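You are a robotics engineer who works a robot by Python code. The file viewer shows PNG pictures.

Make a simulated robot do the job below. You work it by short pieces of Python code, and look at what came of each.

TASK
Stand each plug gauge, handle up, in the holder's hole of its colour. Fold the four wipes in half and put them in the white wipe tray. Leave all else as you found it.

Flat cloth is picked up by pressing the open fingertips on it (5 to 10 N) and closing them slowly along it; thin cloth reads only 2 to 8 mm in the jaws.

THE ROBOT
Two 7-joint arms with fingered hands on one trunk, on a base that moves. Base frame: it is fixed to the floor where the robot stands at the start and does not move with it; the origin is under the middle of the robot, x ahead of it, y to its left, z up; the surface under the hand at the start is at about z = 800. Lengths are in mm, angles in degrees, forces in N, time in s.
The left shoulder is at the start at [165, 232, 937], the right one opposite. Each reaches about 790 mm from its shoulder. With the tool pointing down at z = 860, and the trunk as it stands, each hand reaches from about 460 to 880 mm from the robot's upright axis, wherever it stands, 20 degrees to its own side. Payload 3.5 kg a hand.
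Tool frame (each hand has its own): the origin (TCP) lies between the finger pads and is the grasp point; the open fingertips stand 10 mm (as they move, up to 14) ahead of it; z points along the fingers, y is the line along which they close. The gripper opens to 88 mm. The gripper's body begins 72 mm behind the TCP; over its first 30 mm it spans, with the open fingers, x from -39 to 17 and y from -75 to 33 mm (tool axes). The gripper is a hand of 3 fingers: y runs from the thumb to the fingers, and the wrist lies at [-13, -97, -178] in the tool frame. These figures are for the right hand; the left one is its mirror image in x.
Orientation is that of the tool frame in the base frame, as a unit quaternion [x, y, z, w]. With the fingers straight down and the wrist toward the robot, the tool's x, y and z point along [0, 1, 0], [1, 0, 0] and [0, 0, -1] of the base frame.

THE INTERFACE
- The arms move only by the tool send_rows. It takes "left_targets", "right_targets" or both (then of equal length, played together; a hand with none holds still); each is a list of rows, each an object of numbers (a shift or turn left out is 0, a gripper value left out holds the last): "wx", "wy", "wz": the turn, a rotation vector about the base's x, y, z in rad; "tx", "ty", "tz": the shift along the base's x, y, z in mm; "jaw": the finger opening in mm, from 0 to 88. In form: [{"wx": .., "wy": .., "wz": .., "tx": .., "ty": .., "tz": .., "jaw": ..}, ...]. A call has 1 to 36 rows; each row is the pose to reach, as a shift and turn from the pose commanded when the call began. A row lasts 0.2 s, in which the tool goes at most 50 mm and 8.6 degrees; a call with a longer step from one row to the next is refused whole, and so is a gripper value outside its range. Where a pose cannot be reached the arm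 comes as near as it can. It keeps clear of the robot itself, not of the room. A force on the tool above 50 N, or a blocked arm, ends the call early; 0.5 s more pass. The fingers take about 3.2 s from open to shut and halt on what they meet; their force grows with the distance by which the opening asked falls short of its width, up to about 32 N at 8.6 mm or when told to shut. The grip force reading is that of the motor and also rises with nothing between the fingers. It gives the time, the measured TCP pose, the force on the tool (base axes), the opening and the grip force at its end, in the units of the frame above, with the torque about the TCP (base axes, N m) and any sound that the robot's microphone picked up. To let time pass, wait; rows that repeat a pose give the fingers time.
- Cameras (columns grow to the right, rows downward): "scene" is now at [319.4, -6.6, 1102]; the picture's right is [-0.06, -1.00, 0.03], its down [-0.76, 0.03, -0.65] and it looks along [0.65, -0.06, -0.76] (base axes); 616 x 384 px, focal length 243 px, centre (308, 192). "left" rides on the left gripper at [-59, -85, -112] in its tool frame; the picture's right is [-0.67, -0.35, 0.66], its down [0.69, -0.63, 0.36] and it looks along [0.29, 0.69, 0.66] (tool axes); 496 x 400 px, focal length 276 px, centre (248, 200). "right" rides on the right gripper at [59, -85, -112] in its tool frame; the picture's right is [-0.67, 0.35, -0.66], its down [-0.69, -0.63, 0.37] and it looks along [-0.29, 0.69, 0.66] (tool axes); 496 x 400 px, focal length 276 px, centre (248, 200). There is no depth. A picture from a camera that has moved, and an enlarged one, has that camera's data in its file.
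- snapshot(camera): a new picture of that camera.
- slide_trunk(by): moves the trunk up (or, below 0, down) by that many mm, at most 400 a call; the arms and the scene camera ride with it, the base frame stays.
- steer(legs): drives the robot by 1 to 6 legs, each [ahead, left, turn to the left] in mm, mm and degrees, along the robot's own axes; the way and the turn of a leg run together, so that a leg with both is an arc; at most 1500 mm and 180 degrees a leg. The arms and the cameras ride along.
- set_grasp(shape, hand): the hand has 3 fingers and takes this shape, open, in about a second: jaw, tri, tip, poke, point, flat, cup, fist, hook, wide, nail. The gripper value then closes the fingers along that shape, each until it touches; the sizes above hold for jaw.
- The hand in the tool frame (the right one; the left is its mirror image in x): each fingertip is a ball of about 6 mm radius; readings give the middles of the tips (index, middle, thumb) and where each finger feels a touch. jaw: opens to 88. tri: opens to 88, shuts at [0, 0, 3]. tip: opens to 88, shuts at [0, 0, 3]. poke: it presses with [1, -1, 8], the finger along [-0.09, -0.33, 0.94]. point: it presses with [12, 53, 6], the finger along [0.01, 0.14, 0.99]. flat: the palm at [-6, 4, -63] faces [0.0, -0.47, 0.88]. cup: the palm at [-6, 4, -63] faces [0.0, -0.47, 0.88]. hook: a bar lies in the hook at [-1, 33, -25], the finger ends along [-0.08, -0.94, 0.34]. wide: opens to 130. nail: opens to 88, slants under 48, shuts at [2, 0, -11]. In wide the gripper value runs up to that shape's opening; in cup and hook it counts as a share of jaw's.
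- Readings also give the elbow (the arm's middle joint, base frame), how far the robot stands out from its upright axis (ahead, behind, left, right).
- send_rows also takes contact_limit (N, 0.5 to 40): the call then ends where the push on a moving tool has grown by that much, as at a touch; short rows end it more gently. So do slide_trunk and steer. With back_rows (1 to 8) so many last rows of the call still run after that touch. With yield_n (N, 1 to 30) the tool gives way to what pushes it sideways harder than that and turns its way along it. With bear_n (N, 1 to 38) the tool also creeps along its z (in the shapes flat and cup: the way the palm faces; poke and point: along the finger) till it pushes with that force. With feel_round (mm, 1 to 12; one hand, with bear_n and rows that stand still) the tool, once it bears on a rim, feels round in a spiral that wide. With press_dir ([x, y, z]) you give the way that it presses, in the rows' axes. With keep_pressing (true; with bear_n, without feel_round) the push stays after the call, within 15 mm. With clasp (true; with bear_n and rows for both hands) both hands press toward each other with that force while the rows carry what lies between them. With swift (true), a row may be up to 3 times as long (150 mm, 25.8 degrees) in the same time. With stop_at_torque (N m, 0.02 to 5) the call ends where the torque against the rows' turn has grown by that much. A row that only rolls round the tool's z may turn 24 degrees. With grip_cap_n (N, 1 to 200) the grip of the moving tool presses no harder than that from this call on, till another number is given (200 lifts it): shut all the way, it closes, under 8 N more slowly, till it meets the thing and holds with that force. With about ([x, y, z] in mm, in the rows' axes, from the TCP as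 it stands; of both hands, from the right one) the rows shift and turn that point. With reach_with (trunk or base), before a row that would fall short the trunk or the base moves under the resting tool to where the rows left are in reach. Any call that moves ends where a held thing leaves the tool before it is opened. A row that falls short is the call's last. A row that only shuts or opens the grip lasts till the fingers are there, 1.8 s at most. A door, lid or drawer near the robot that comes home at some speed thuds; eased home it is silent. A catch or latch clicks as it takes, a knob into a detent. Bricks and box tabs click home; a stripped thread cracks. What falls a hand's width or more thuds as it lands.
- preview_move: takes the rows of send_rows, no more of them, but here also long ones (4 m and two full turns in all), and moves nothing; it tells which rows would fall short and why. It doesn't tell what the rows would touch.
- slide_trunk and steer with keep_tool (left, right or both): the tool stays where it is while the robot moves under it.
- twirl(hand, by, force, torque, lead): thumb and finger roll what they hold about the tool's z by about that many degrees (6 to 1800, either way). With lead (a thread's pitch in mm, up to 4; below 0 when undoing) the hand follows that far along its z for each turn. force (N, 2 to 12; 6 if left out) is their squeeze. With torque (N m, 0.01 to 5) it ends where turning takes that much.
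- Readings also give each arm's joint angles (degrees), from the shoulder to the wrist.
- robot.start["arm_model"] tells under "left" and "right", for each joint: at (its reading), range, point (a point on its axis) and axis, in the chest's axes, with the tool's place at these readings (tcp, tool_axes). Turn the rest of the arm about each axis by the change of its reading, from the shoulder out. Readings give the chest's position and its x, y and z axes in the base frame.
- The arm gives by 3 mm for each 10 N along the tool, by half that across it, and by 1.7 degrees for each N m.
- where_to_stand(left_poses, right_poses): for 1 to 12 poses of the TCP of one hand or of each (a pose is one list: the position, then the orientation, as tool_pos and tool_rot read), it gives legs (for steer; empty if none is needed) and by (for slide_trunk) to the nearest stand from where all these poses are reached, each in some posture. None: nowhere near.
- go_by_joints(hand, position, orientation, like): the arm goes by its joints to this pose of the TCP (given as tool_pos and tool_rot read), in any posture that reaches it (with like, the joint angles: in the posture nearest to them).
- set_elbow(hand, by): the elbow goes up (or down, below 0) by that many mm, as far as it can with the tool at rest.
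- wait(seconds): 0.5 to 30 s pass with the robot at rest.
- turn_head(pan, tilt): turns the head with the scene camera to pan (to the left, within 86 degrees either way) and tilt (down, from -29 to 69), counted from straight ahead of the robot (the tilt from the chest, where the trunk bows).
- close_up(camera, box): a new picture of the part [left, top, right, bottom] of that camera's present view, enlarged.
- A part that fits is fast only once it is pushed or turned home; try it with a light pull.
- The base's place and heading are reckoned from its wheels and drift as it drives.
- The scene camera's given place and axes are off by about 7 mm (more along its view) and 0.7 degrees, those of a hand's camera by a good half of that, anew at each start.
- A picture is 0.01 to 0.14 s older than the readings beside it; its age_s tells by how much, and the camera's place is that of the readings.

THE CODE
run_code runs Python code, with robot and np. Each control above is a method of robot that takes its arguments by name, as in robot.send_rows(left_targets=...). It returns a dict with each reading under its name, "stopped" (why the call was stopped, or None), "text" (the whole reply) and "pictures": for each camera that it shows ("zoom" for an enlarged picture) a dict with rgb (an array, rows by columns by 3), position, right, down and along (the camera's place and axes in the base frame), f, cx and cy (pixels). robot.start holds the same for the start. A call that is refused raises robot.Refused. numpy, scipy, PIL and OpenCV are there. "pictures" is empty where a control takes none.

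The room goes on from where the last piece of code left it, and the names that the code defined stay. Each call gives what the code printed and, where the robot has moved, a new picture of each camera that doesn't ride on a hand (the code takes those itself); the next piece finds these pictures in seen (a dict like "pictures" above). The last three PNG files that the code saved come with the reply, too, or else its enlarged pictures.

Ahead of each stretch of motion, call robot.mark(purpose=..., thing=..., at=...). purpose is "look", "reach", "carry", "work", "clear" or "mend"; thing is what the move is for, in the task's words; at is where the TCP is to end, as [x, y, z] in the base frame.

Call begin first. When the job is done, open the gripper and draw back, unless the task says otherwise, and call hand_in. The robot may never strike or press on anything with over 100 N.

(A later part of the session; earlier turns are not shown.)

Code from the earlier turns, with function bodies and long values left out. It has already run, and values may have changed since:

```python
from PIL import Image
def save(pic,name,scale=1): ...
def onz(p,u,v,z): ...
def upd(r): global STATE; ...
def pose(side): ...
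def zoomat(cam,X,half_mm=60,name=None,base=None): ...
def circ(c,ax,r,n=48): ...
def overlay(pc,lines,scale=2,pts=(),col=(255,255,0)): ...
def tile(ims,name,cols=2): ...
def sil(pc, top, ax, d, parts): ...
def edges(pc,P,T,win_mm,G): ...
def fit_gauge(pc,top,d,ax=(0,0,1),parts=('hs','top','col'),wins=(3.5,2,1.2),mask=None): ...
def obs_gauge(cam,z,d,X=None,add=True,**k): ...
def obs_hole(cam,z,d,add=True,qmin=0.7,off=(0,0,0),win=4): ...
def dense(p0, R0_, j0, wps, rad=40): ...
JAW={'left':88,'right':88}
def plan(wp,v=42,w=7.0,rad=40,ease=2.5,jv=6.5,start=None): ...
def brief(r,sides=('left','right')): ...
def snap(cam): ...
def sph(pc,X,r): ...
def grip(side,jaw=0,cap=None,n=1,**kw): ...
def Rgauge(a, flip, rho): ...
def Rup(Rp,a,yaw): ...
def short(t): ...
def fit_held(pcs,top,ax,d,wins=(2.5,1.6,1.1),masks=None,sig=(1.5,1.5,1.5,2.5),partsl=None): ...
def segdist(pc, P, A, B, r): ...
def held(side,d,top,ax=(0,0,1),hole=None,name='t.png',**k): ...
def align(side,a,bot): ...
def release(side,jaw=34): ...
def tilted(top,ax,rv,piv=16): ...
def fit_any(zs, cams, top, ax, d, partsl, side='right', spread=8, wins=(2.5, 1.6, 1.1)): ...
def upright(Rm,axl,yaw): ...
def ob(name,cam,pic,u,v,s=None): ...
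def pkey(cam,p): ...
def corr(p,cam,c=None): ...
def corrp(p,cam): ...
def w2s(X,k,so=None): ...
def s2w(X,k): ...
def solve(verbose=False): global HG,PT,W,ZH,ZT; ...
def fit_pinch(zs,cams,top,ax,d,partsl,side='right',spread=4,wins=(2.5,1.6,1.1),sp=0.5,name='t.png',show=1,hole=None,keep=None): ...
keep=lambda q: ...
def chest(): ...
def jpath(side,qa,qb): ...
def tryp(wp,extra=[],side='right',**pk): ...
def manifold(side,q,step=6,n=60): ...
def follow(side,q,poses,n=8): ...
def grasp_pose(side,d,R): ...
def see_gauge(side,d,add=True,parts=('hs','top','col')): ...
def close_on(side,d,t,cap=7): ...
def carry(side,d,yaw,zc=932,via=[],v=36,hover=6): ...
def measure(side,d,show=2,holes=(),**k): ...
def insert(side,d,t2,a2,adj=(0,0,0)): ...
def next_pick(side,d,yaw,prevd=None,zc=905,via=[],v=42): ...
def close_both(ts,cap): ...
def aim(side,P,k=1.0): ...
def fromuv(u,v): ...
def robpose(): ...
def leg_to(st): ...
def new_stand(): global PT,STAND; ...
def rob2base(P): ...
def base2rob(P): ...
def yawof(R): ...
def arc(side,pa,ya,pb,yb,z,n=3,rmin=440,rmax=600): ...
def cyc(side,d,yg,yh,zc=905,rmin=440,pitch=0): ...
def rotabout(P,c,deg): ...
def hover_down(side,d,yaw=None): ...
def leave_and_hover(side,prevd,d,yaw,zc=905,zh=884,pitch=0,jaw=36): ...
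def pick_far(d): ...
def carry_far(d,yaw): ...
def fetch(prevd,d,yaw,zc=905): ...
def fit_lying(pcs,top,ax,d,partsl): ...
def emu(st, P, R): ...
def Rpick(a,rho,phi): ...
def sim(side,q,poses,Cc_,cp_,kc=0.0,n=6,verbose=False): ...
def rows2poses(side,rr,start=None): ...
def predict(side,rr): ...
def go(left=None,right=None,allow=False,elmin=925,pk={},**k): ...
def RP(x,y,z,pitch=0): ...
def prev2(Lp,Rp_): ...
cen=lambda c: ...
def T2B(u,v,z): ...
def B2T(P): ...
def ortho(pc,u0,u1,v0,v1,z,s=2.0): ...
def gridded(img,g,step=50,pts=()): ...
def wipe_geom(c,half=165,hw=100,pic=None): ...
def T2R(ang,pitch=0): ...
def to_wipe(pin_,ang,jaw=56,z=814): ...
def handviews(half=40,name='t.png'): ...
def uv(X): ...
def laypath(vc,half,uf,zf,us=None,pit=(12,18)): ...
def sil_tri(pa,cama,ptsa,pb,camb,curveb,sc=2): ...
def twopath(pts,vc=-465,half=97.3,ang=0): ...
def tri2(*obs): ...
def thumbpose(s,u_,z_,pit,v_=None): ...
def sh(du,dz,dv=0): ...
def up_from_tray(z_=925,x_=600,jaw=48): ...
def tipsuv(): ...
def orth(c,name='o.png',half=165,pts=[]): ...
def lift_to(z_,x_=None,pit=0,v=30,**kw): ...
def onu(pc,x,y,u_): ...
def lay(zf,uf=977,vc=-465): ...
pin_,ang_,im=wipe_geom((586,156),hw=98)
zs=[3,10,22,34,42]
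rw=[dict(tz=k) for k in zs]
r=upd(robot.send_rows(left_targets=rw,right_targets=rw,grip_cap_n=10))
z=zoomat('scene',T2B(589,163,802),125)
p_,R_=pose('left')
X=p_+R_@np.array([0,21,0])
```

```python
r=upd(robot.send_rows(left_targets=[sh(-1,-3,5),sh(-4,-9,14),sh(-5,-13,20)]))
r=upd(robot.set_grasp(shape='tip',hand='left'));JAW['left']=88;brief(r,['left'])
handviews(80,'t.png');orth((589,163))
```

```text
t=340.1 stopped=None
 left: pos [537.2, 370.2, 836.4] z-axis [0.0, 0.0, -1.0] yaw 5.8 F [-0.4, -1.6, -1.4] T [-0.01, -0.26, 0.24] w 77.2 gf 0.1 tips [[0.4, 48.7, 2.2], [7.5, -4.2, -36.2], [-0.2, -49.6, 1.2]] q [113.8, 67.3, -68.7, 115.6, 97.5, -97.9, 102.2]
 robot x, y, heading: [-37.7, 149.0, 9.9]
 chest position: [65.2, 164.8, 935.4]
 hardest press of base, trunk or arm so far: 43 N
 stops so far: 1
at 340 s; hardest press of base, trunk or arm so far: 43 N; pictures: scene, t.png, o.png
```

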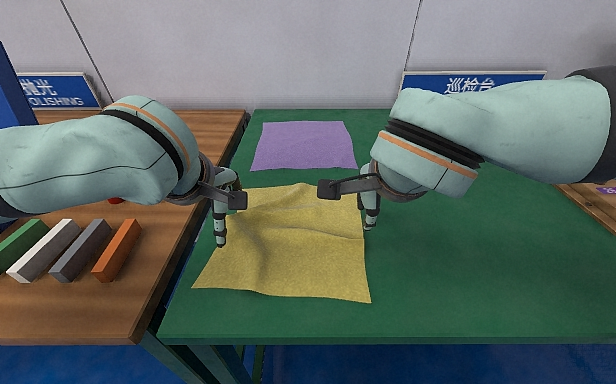

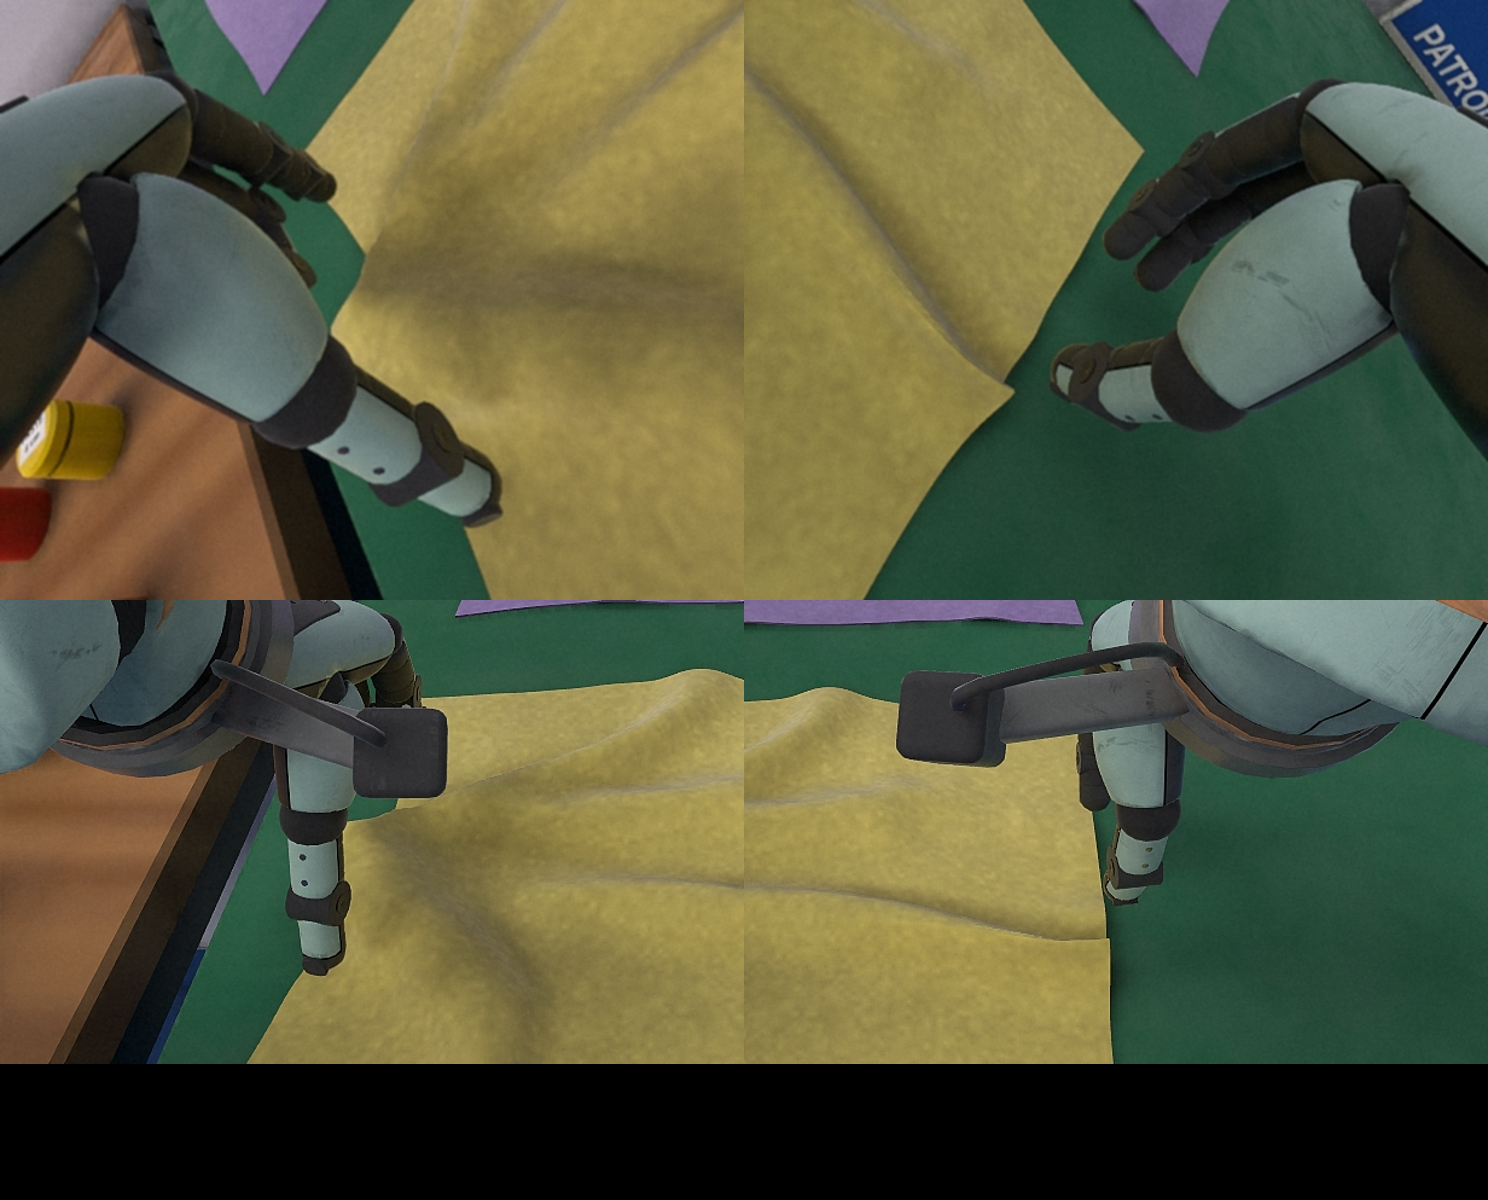

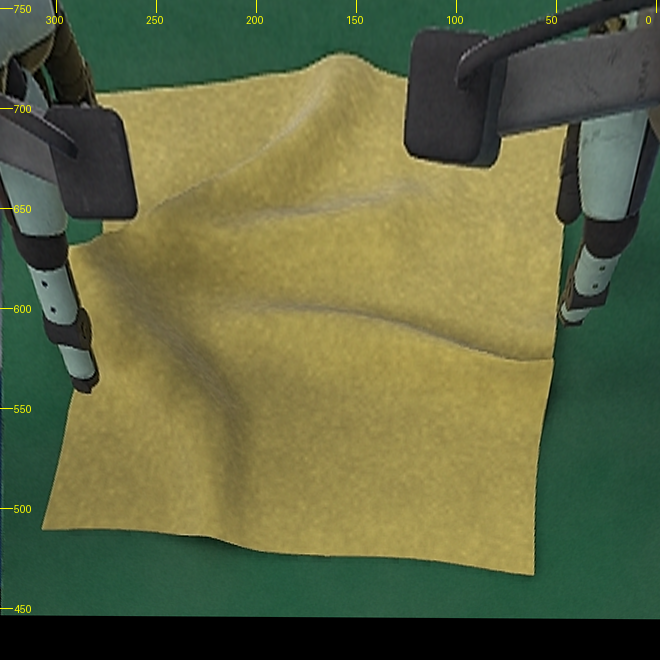

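```python
zl=zoomat('left',pose('left')[0],80);zr=zoomat('right',pose('right')[0],80)
fl_=B2T(onz(corr(zl,'left'),305/1.5,152/1.5,802));fr_=B2T(onz(corr(zr,'right'),399/1.5,150/1.5,802));print(fl_,fr_)
def tippose(u_,v_,z_,pit,ang,ty=30,tz=3):
    R_=T2R(ang,pit);return T2B(u_,v_,z_)-R_@np.array([0,ty,tz]),R_
Lp=[tippose(fl_[0]-14,fl_[1]-28,812,-14,-4),tippose(fl_[0]+36,fl_[1]-26,808,-14,-4)]
Rp_=[tippose(fr_[0]-14,fr_[1]+28,812,-14,-4),tippose(fr_[0]+22,fr_[1]+22,808,-14,-4)]
print(prev2(Lp,Rp_))
```

```text
[706.9 274.4 802. ] [697.2  40.4 802. ]
every row is in reach
at 340 s; hardest press of base, trunk or arm so far: 43 N; pictures: scene, 1008_zoom.png, 1010_zoom.png
```

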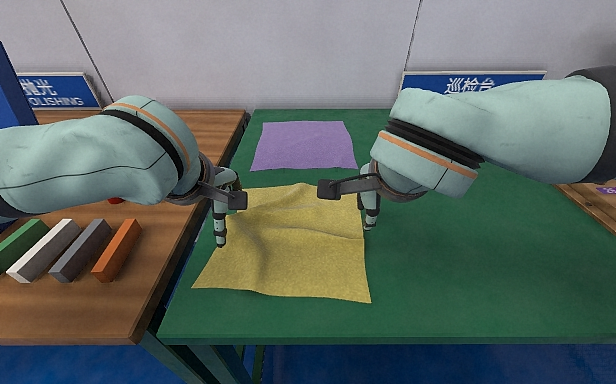

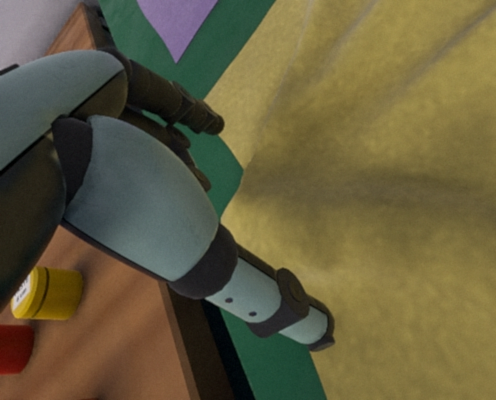

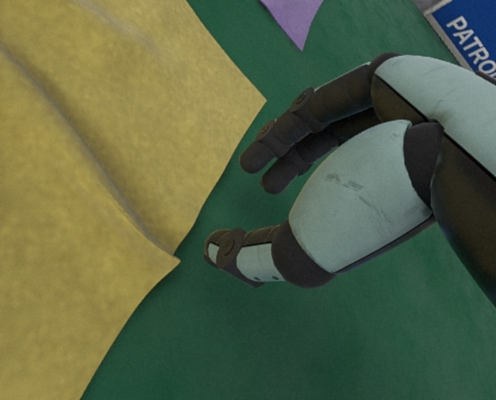

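```python
robot.mark(purpose='mend',thing='yellow wipe',at=[float(x) for x in tippose(715,66,808,-14,-4)[0]])
r=upd(robot.set_grasp(shape='tip',hand='right'));JAW['right']=88
def two(u_,v_): 
    return [(*tippose(u_-8,v_,842,-12,-4),56),(*tippose(u_,v_,811,-14,-4),48)]
r=go(left=two(693,248),right=two(684,66),pk=dict(v=26,rad=15,ease=2.5),hold=1)
tipsuv()
handviews(70,'t.png')
```

```text
left elbow predicted: min 980 end 980
  right elbow predicted: min 1054 end 1054
rows 8 t=344.0 stopped=None
 left: pos [611.9, 364.9, 821.3] z-axis [-0.235, -0.023, -0.972] yaw 5.7 F [-0.3, -1.2, -0.7] T [-0.16, -0.09, 0.04] w 49.5 gf 4.2 tips [[-0.3, 27.9, 3.5], [8.2, -2.5, -39.8], [0.1, -31.8, 3.5]] q [115.2, 52.3, -69.6, 82.9, 108.9, -100.2, 83.5]
 right: pos [634.8, 183.5, 821.0] z-axis [-0.24, -0.024, -0.97] yaw 6.1 F [-0.7, 2.7, 1.1] T [-0.56, -0.11, 0.05] w 47.5 gf 0.1 tips [[-0.1, 29.1, 4.2], [-7.4, -3.2, -39.5], [-0.1, -28.9, 3.3]] q [134.1, 50.6, -98.5, 83.5, -111.2, 83.5, -138.2]
 left joints allow a turn about the tool's z of: [90.0, -80.0]
 right joints allow a turn about the tool's z of: [80.0, -30.0]
 robot x, y, heading: [-37.7, 149.0, 9.9]
 chest position: [65.8, 164.9, 935.4]
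 hardest press of base, trunk or arm so far: 43 N
 stops so far: 1
 elbows [339.0, 559.0, 980.0] [441.0, -86.0, 1054.0]
left [[690.8, 247.8, 811.3], [672.2, 257.7, 860.6], [633.0, 252.4, 825.4]]
right [[683.2, 65.5, 809.9], [662.0, 59.5, 860.1], [627.3, 69.2, 824.8]]
at 344 s; hardest press of base, trunk or arm so far: 43 N; pictures: scene, t.png
```

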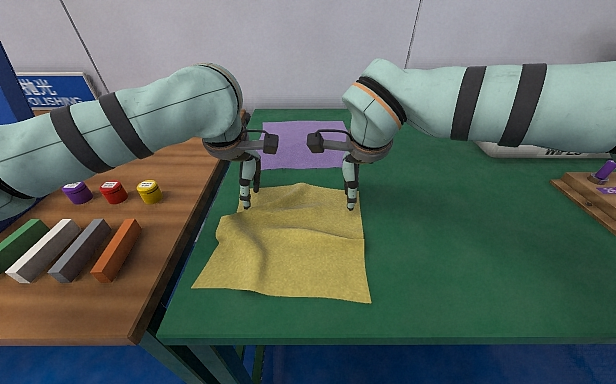

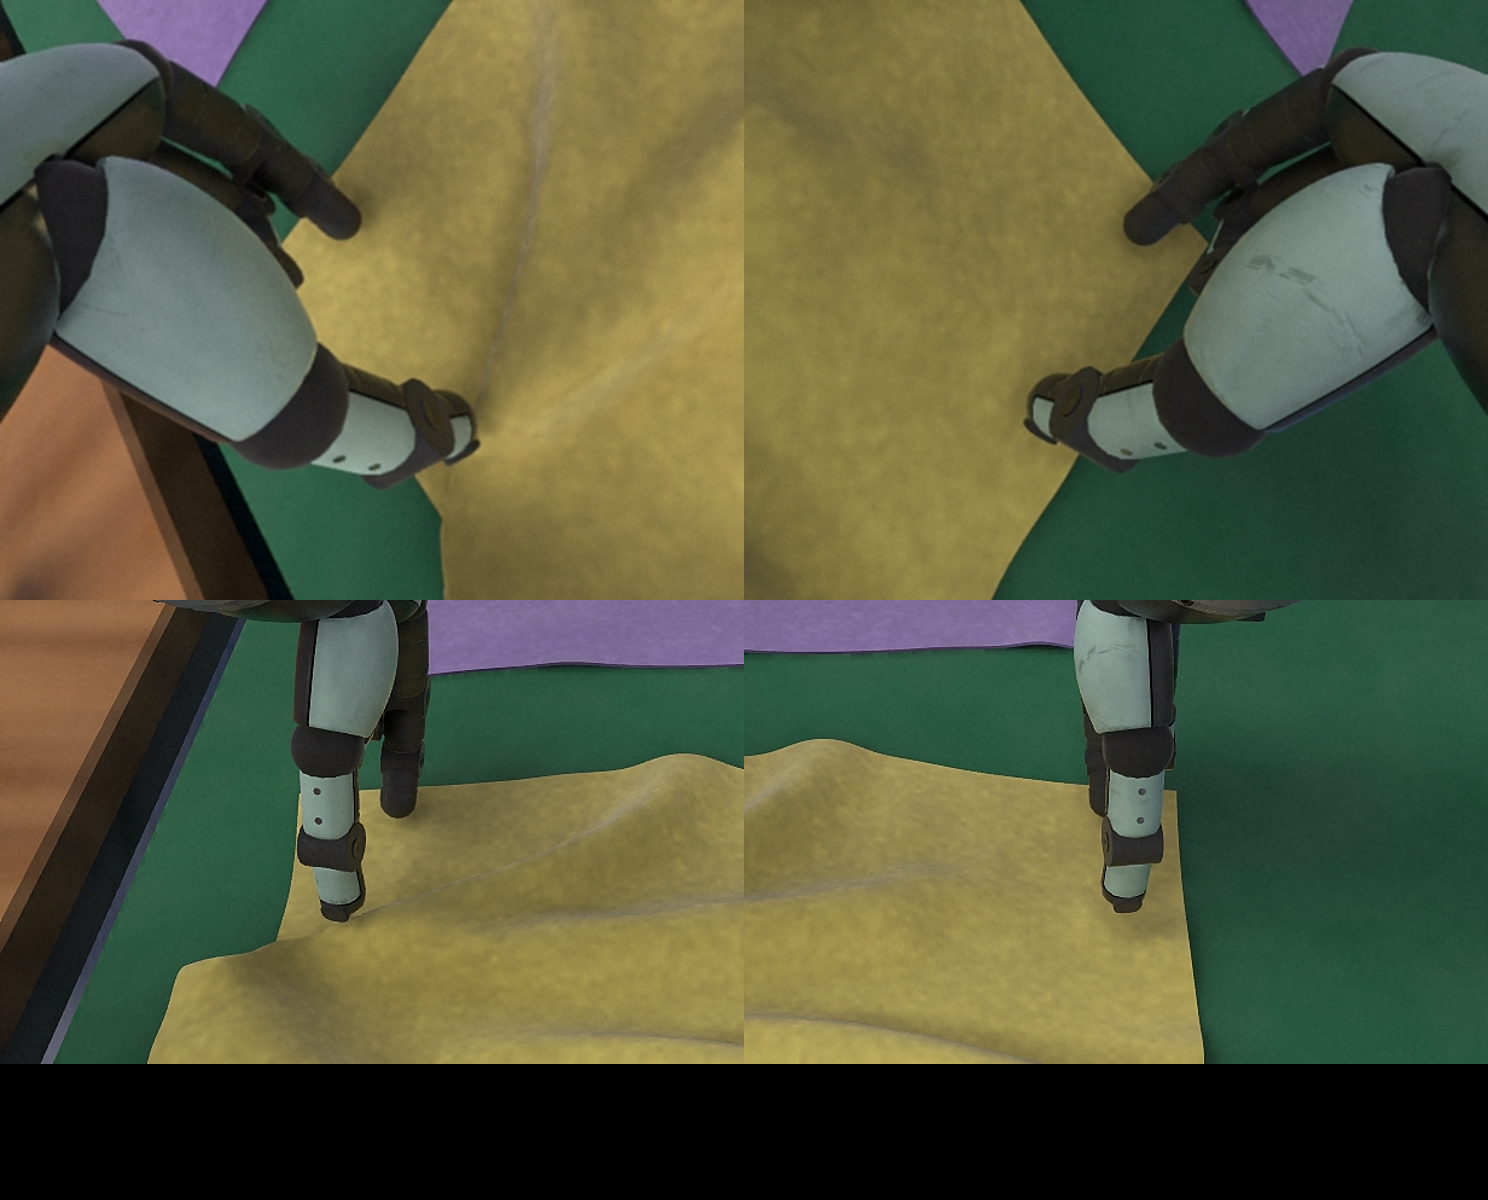

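```python
ks=[0,0,0,0.08,0.22,0.38,0.54,0.7,0.86,0.97,1]
r=upd(robot.send_rows(left_targets=[sh(48*k,0,11*k) for k in ks],right_targets=[sh(35*k,0,-2*k) for k in ks],bear_n=4,press_dir=[0,0,-1]));brief(r)
tipsuv()
orth((609,170));z=zoomat('scene',T2B(609,170,802),125);save(z,'z.png',2)
```

```text
t=346.6 stopped=None
 left: pos [656.2, 381.8, 817.9] z-axis [-0.229, -0.025, -0.973] yaw 5.4 F [-4.8, -3.8, 4.7] T [-0.11, -0.25, 0.05] w 48.2 gf 0.0 tips [[-0.1, 29.4, 4.2], [6.1, -4.1, -38.6], [-0.7, -31.1, 3.5]] q [114.5, 46.3, -67.7, 66.8, 106.2, -97.6, 71.5]
 right: pos [667.8, 188.6, 817.3] z-axis [-0.238, -0.021, -0.971] yaw 6.2 F [-2.4, 3.0, 4.2] T [-0.48, -0.07, -0.07] w 46.5 gf 0.0 tips [[-0.2, 29.3, 2.9], [-6.8, -2.5, -39.2], [-0.2, -31.5, 3.7]] q [131.9, 46.0, -98.3, 72.0, -109.2, 82.3, -145.0]
 left joints allow a turn about the tool's z of: [60.0, -60.0]
 right joints allow a turn about the tool's z of: [60.0, -20.0]
 robot x, y, heading: [-37.8, 149.0, 9.9]
 chest position: [63.5, 164.2, 935.8]
 hardest press of base, trunk or arm so far: 43 N
 stops so far: 1
left [[738.7, 256.8, 807.0], [716.6, 264.9, 856.4], [680.2, 260.7, 821.7]]
right [[717.1, 64.8, 807.5], [695.9, 59.3, 855.9], [658.0, 68.5, 821.2]]
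at 347 s; hardest press of base, trunk or arm so far: 43 N; pictures: scene, o.png, z.png
```

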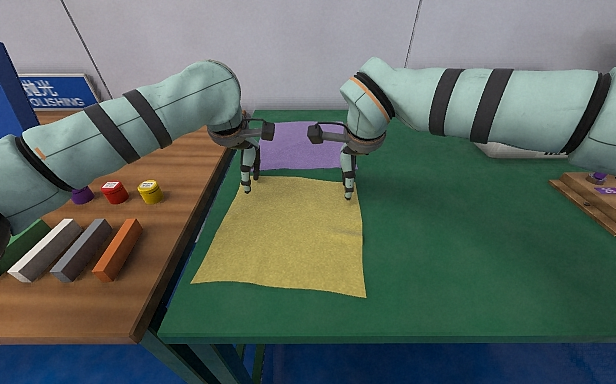

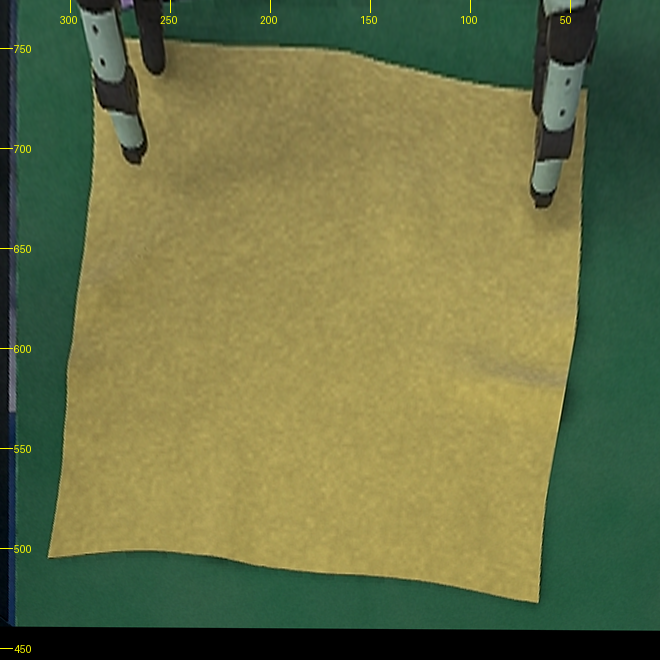

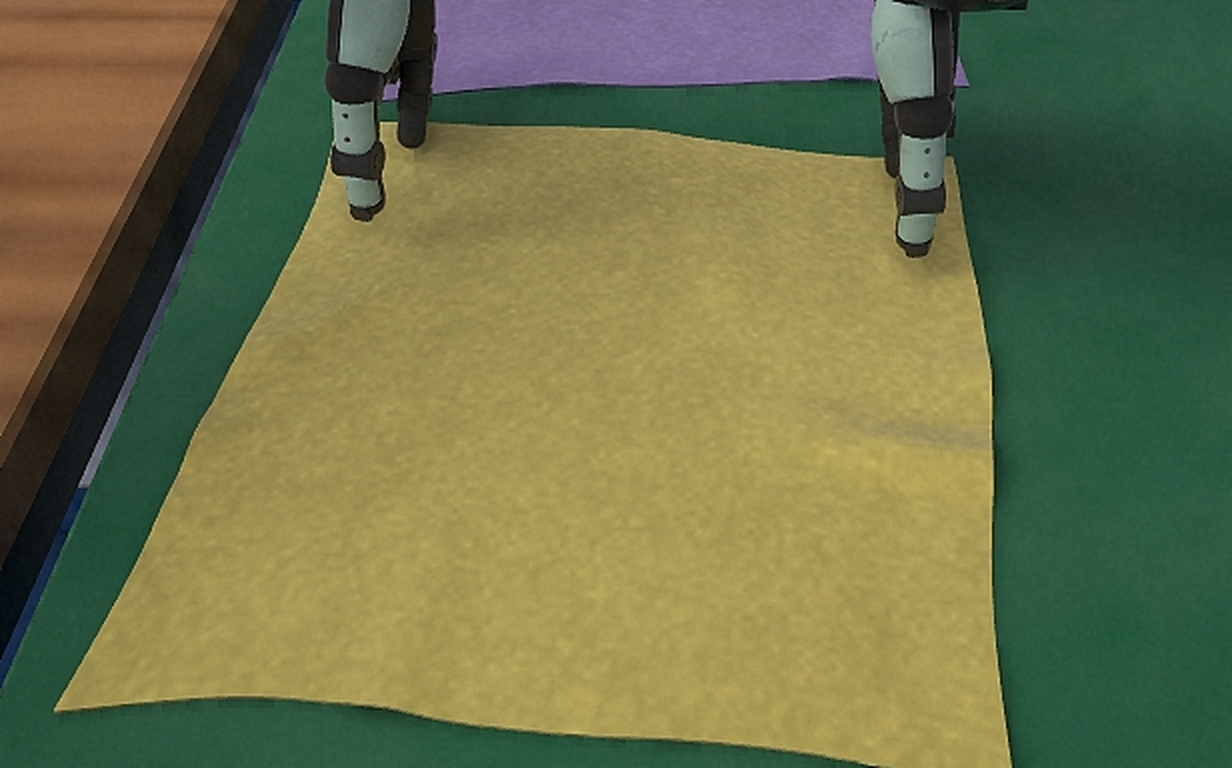

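```python
pin_=[np.array([626,270.]),np.array([603,78.])];ang_=-5.6
R_=T2R(ang_);wp={}
for s,q in zip(('left','right'),pin_):
    a_=B2T(pose(s)[0]);wp[s]=[(T2B(a_[0]-8,a_[1],838),None,None),(T2B(q[0]+8,q[1],836),R_,None),(T2B(q[0],q[1],813.5),R_,None)]
robot.mark(purpose='reach',thing='yellow wipe',at=[float(x) for x in wp['right'][-1][0]])
r=go(**wp,pk=dict(v=24,rad=14,ease=2.5),hold=1)
rw=[dict(tz=0)]*4
r=upd(robot.send_rows(left_targets=rw,right_targets=rw,bear_n=6,grip_cap_n=10));brief(r)
tipsuv();orth((614,174),pts=pin_)
```

```text
left elbow predicted: min 972 end 973
  right elbow predicted: min 1043 end 1074
rows 9 t=348.9 stopped=None
 left: pos [571.1, 379.7, 811.0] z-axis [-0.013, 0.004, -1.0] yaw 4.8 F [-1.1, -0.2, 1.2] T [-0.17, -0.03, 0.14] w 52.5 gf 0.0 tips [[-0.1, 30.6, 4.6], [6.1, -4.1, -38.6], [-0.7, -31.1, 3.5]] q [109.4, 64.1, -68.0, 107.9, 92.6, -93.5, 94.1]
 right: pos [581.9, 184.0, 811.5] z-axis [-0.004, -0.002, -1.0] yaw 3.9 F [0.0, 0.7, 1.4] T [-0.11, -0.04, 0.06] w 48.8 gf 0.0 tips [[-1.4, 30.9, 2.7], [-6.8, -2.5, -39.2], [-0.2, -31.5, 3.7]] q [138.2, 55.3, -102.0, 108.8, -130.9, 83.3, -109.8]
 left joints allow a turn about the tool's z of: [120.0, -100.0]
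 right joints allow a turn about the tool's z of: [290.0, -50.0]
 robot x, y, heading: [-37.7, 149.0, 9.9]
 chest position: [65.3, 164.9, 935.4]
 hardest press of base, trunk or arm so far: 43 N
 stops so far: 1
 elbows [299.0, 612.0, 971.0] [430.0, -107.9, 1072.0]
t=350.2 stopped=None
 left: pos [571.7, 379.8, 810.2] z-axis [-0.004, 0.001, -1.0] yaw 4.8 F [0.4, -0.6, 6.2] T [-0.21, -0.19, 0.1] w 35.6 gf 2.0 tips [[-0.1, 23.3, 2.7], [7.3, -2.9, -44.2], [-0.4, -22.1, 2.4]] q [108.9, 64.2, -67.9, 107.9, 91.7, -92.9, 94.0]
 right: pos [581.5, 184.4, 809.9] z-axis [-0.003, -0.0, -1.0] yaw 3.8 F [1.2, 0.1, 7.3] T [-0.13, 0.02, 0.04] w 47.9 gf 0.1 tips [[-0.2, 31.6, 3.5], [-6.8, -2.5, -39.2], [-0.6, -31.3, 2.1]] q [137.8, 55.0, -102.0, 108.6, -131.1, 83.1, -109.5]
 left_mean force: [0.07, -0.27, 4.25]
 right_mean force: [0.72, 0.37, 4.27]
 left joints allow a turn about the tool's z of: [120.0, -100.0]
 right joints allow a turn about the tool's z of: [300.0, -50.0]
 robot x, y, heading: [-37.7, 149.0, 9.9]
 chest position: [64.2, 164.4, 935.7]
 hardest press of base, trunk or arm so far: 43 N
 stops so far: 1
left [[650.8, 269.4, 807.4], [625.5, 279.0, 854.4], [605.5, 273.2, 807.9]]
right [[635.1, 73.9, 806.3], [600.6, 70.9, 849.1], [572.5, 80.1, 807.9]]
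at 350 s; hardest press of base, trunk or arm so far: 43 N; pictures: scene, o.png
```

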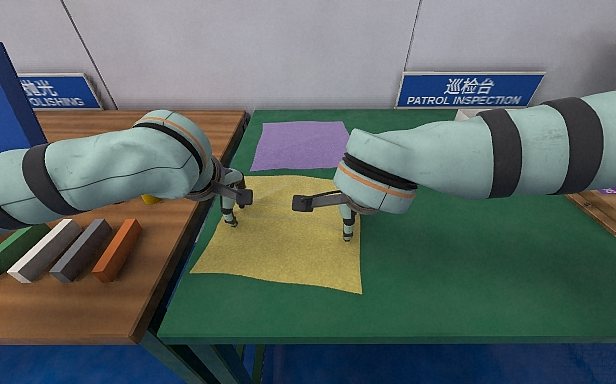

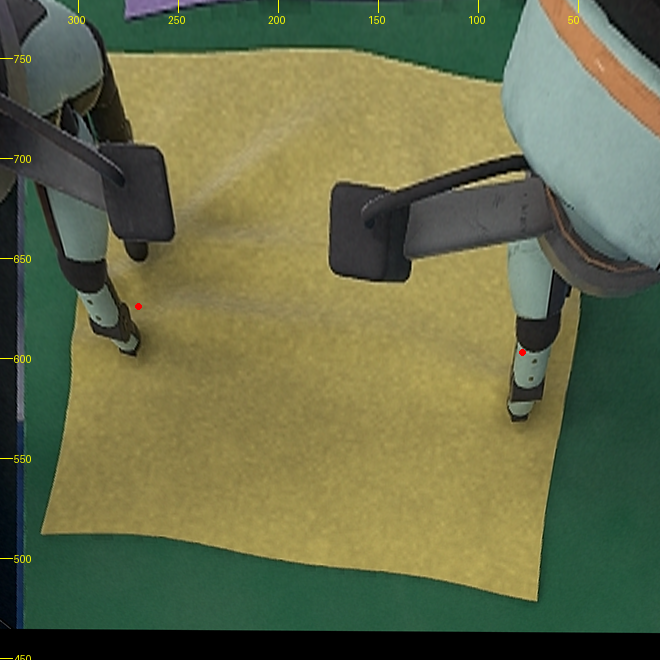

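```python
robot.mark(purpose='work',thing='yellow wipe',at=[float(x) for x in T2B(*pin_[1],1012)])
r=upd(robot.send_rows(left_targets=[dict(jaw=0)],right_targets=[dict(jaw=0)],bear_n=6,grip_cap_n=10));JAW.update(left=0,right=0);brief(r)
tipsuv()
handviews(35,'t.png');orth((614,174),pts=pin_)
```

```text
t=353.3 stopped=None
 left: pos [570.6, 379.4, 809.6] z-axis [-0.007, 0.004, -1.0] yaw 4.8 F [-0.7, -1.2, 5.3] T [-0.12, -0.05, 0.15] w 10.9 gf 10.1 tips [[-1.2, 6.0, 1.4], [6.8, -0.8, -49.8], [0.1, -9.3, 1.1]] q [109.0, 64.1, -68.0, 108.0, 92.0, -93.1, 94.2]
 right: pos [581.5, 183.9, 809.0] z-axis [-0.001, -0.001, -1.0] yaw 3.9 F [-1.0, 0.4, 2.6] T [-0.07, -0.13, 0.13] w 19.1 gf 10.9 tips [[1.1, 9.8, 1.2], [-7.1, -3.0, -44.1], [0.9, -5.6, -0.5]] q [137.8, 55.1, -102.1, 108.8, -131.2, 83.0, -109.5]
 left joints allow a turn about the tool's z of: [120.0, -100.0]
 right joints allow a turn about the tool's z of: [300.0, -50.0]
 robot x, y, heading: [-37.7, 149.0, 9.9]
 chest position: [64.5, 164.6, 935.5]
 hardest press of base, trunk or arm so far: 43 N
 stops so far: 1
left [[632.3, 269.7, 808.2], [626.6, 278.0, 859.4], [617.2, 272.3, 808.6]]
right [[613.5, 77.0, 807.8], [600.0, 70.2, 853.1], [598.1, 78.4, 809.5]]
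at 353 s; hardest press of base, trunk or arm so far: 43 N; pictures: scene, t.png, o.png
```

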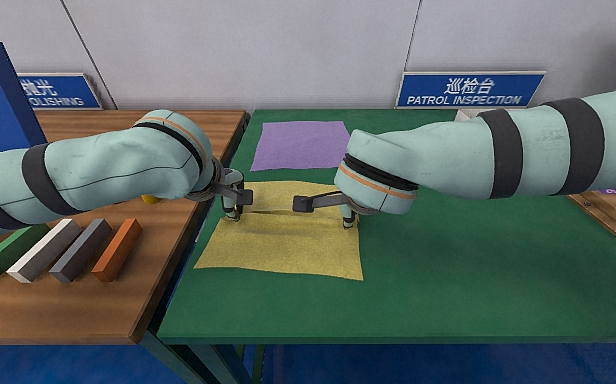

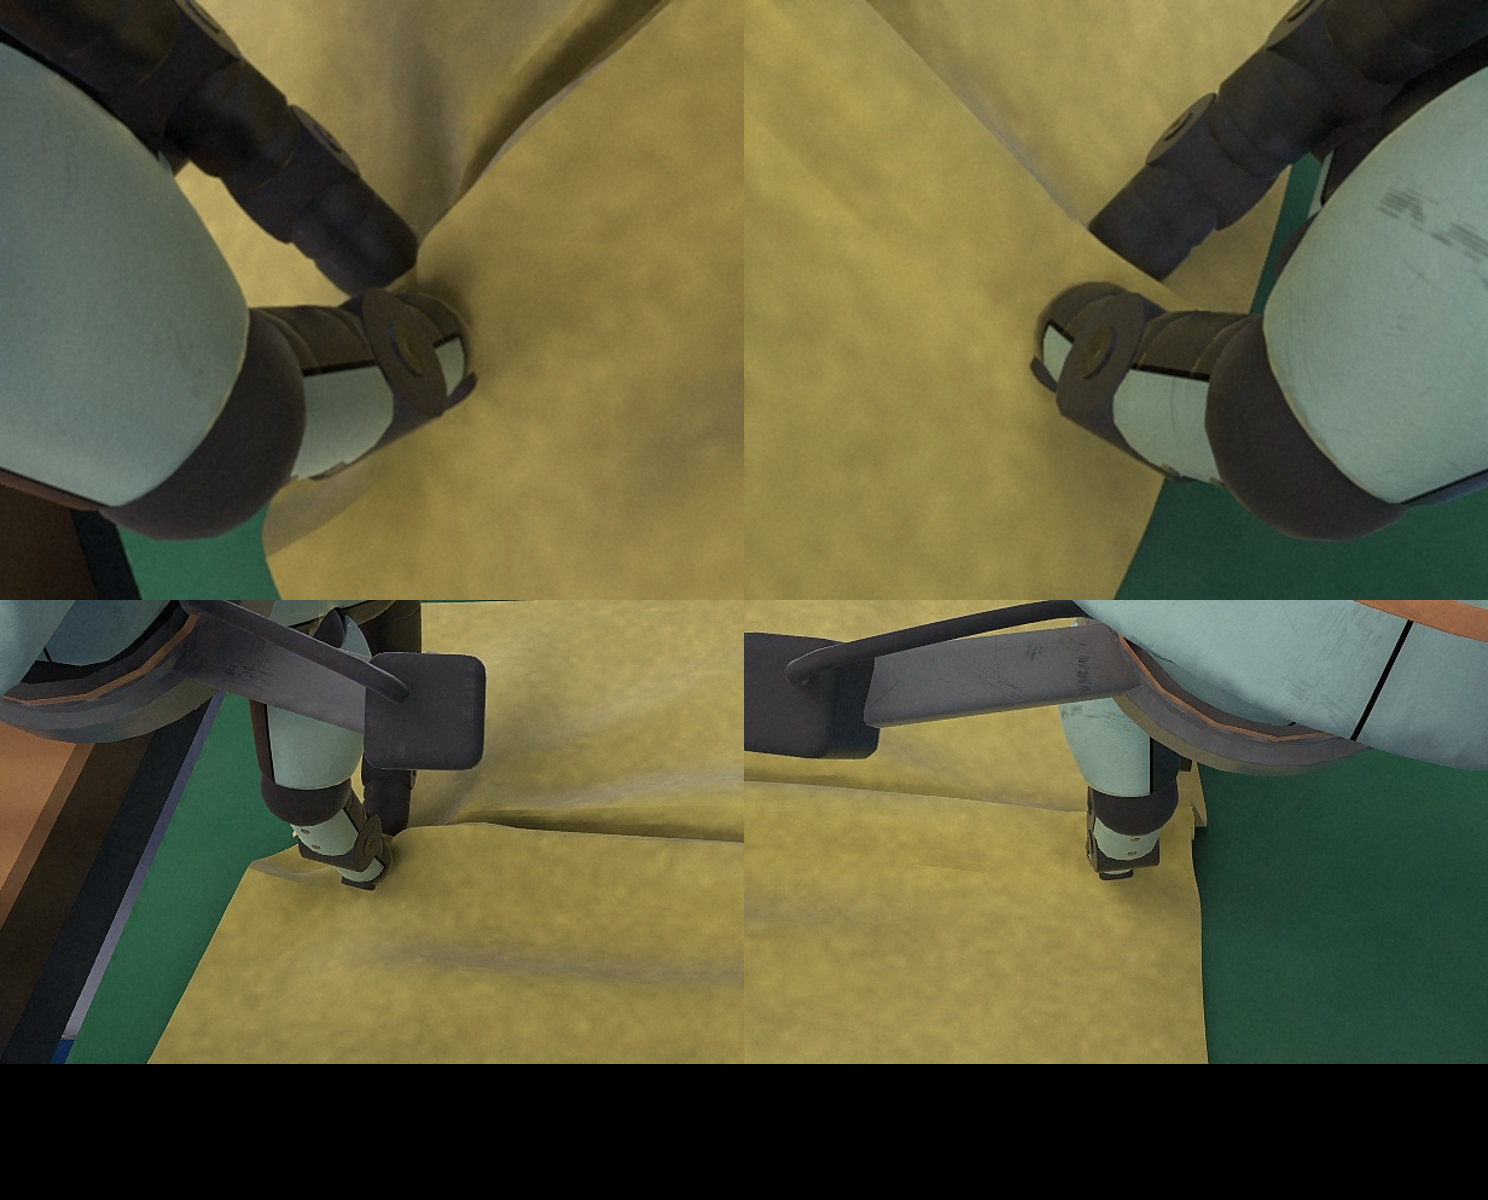

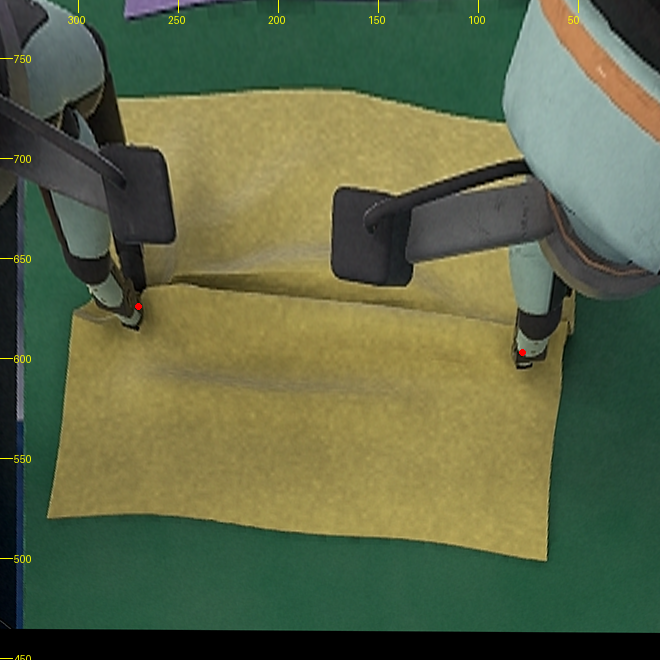

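```python
zs=[2,5,9,14,20,27,32]
r=upd(robot.send_rows(left_targets=[dict(tz=k) for k in zs],right_targets=[dict(tz=k) for k in zs]));brief(r)
handviews(45,'t.png')
```

```text
t=355.1 stopped=None
 left: pos [571.2, 380.5, 838.8] z-axis [-0.007, 0.004, -1.0] yaw 4.8 F [-0.6, -0.7, -1.5] T [-0.13, -0.14, -0.11] w 7.3 gf 9.4 tips [[-2.4, 5.8, 2.4], [6.8, -0.8, -49.8], [-0.7, -6.7, 1.4]] q [112.4, 64.7, -67.0, 106.8, 96.7, -95.7, 93.4]
 right: pos [582.0, 184.5, 840.2] z-axis [-0.004, -0.002, -1.0] yaw 3.9 F [-0.3, 0.2, -1.7] T [-0.04, -0.11, 0.09] w 10.2 gf 10.3 tips [[1.1, 7.6, 2.2], [-6.7, -1.5, -49.1], [1.0, -5.0, 1.7]] q [141.1, 56.1, -100.9, 107.5, -127.7, 85.0, -113.6]
 left joints allow a turn about the tool's z of: [120.0, -90.0]
 right joints allow a turn about the tool's z of: [140.0, -50.0]
 robot x, y, heading: [-37.7, 149.0, 9.9]
 chest position: [65.4, 164.9, 935.4]
 hardest press of base, trunk or arm so far: 43 N
 stops so far: 1
at 355 s; hardest press of base, trunk or arm so far: 43 N; pictures: scene, t.png
```

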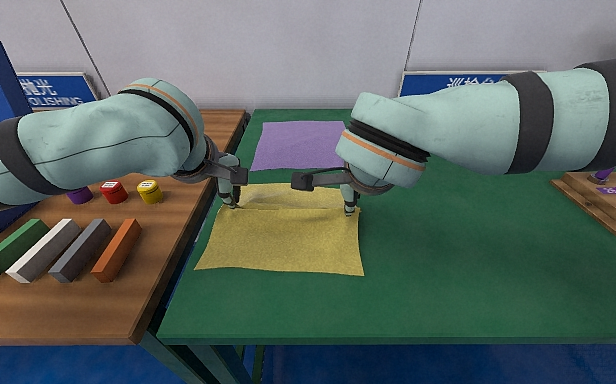

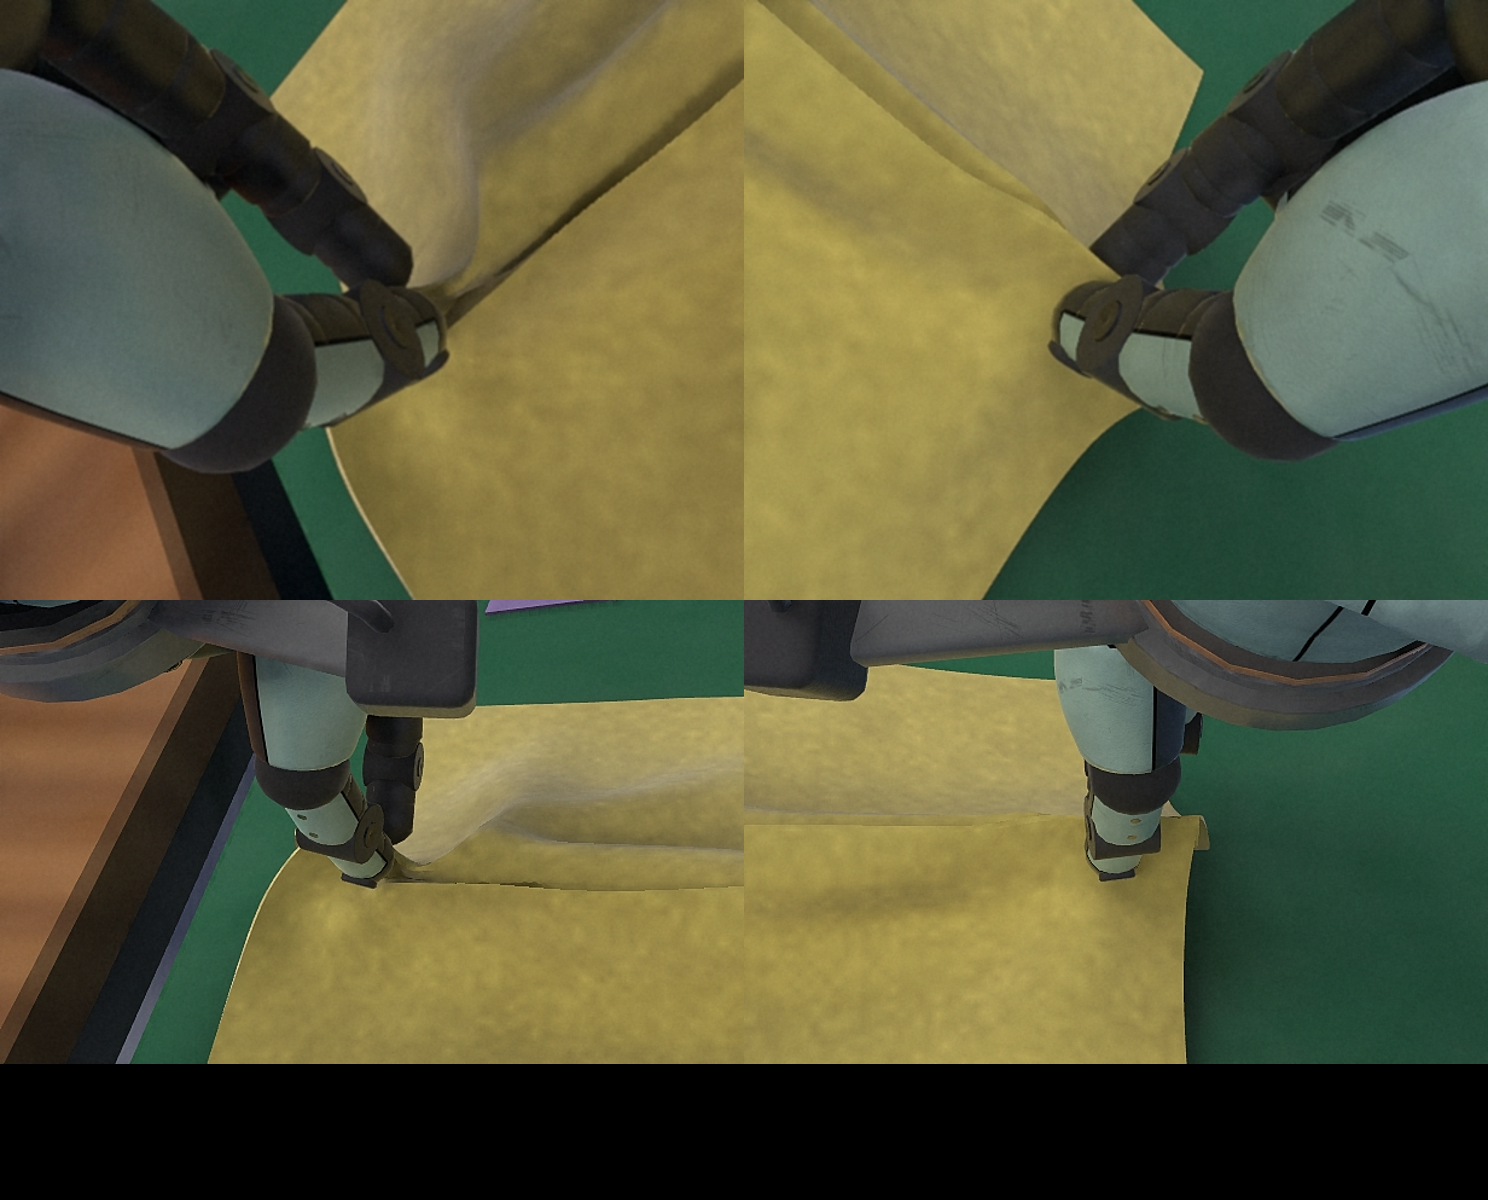

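```python
def lift_to(z_,x_=None,pit=0,v=30,slack=0,**kw):
    q={s:base2rob(pose(s)[0]) for s in('left','right')};half=(np.linalg.norm(q['left'][:2]-q['right'][:2])-slack)/2
    wp={}
    for s,sg in(('left',1),('right',-1)):
        wp[s]=[(rob2base([q[s][0],q[s][1]-sg*slack/2,(z_+q[s][2])/2]),None,None),(*RP(x_ or (q['left'][0]+q['right'][0])/2,sg*half,z_,pit),None)]
    return go(**wp,pk=dict(v=v,rad=60,ease=3),**kw)
r=lift_to(1012,600,v=26,slack=3)
c=(pose('left')[0]+pose('right')[0])/2-[0,0,60]
z=zoomat('scene',c,110);save(z,'z.png',2)
pl=snap('left');pr=snap('right')
tile([Image.fromarray(x['rgb']).resize((744,600)) for x in(pl,pr)],'t.png',2)
```

```text
left elbow predicted: min 986 end 1088
  right elbow predicted: min 1086 end 1145
rows 11 t=357.9 stopped=None
 left: pos [537.3, 347.3, 1011.9] z-axis [-0.003, -0.0, -1.0] yaw 9.5 F [-1.3, -0.8, -1.5] T [-0.15, -0.26, 0.18] w 7.3 gf 10.4 tips [[-2.4, 5.8, 2.4], [6.8, -0.8, -49.8], [-0.7, -6.7, 1.4]] q [138.5, 61.3, -69.4, 96.0, 124.1, -116.2, 103.5]
 right: pos [570.8, 157.5, 1011.8] z-axis [-0.001, -0.004, -1.0] yaw 9.9 F [0.0, 1.4, -0.3] T [-0.35, -0.02, -0.32] w 10.2 gf 10.2 tips [[1.1, 7.6, 2.2], [-6.7, -1.5, -49.1], [1.0, -5.0, 1.7]] q [157.3, 62.3, -96.5, 95.9, -112.1, 95.8, -143.7]
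 left joints allow a turn about the tool's z of: [100.0, -70.0]
 right joints allow a turn about the tool's z of: [100.0, -30.0]
 robot x, y, heading: [-37.7, 149.0, 9.9]
 chest position: [65.2, 164.6, 935.4]
 hardest press of base, trunk or arm so far: 43 N
 stops so far: 1
 elbows [289.0, 567.0, 1088.0] [372.0, -137.0, 1145.0]
at 358 s; hardest press of base, trunk or arm so far: 43 N; pictures: scene, z.png, t.png
```

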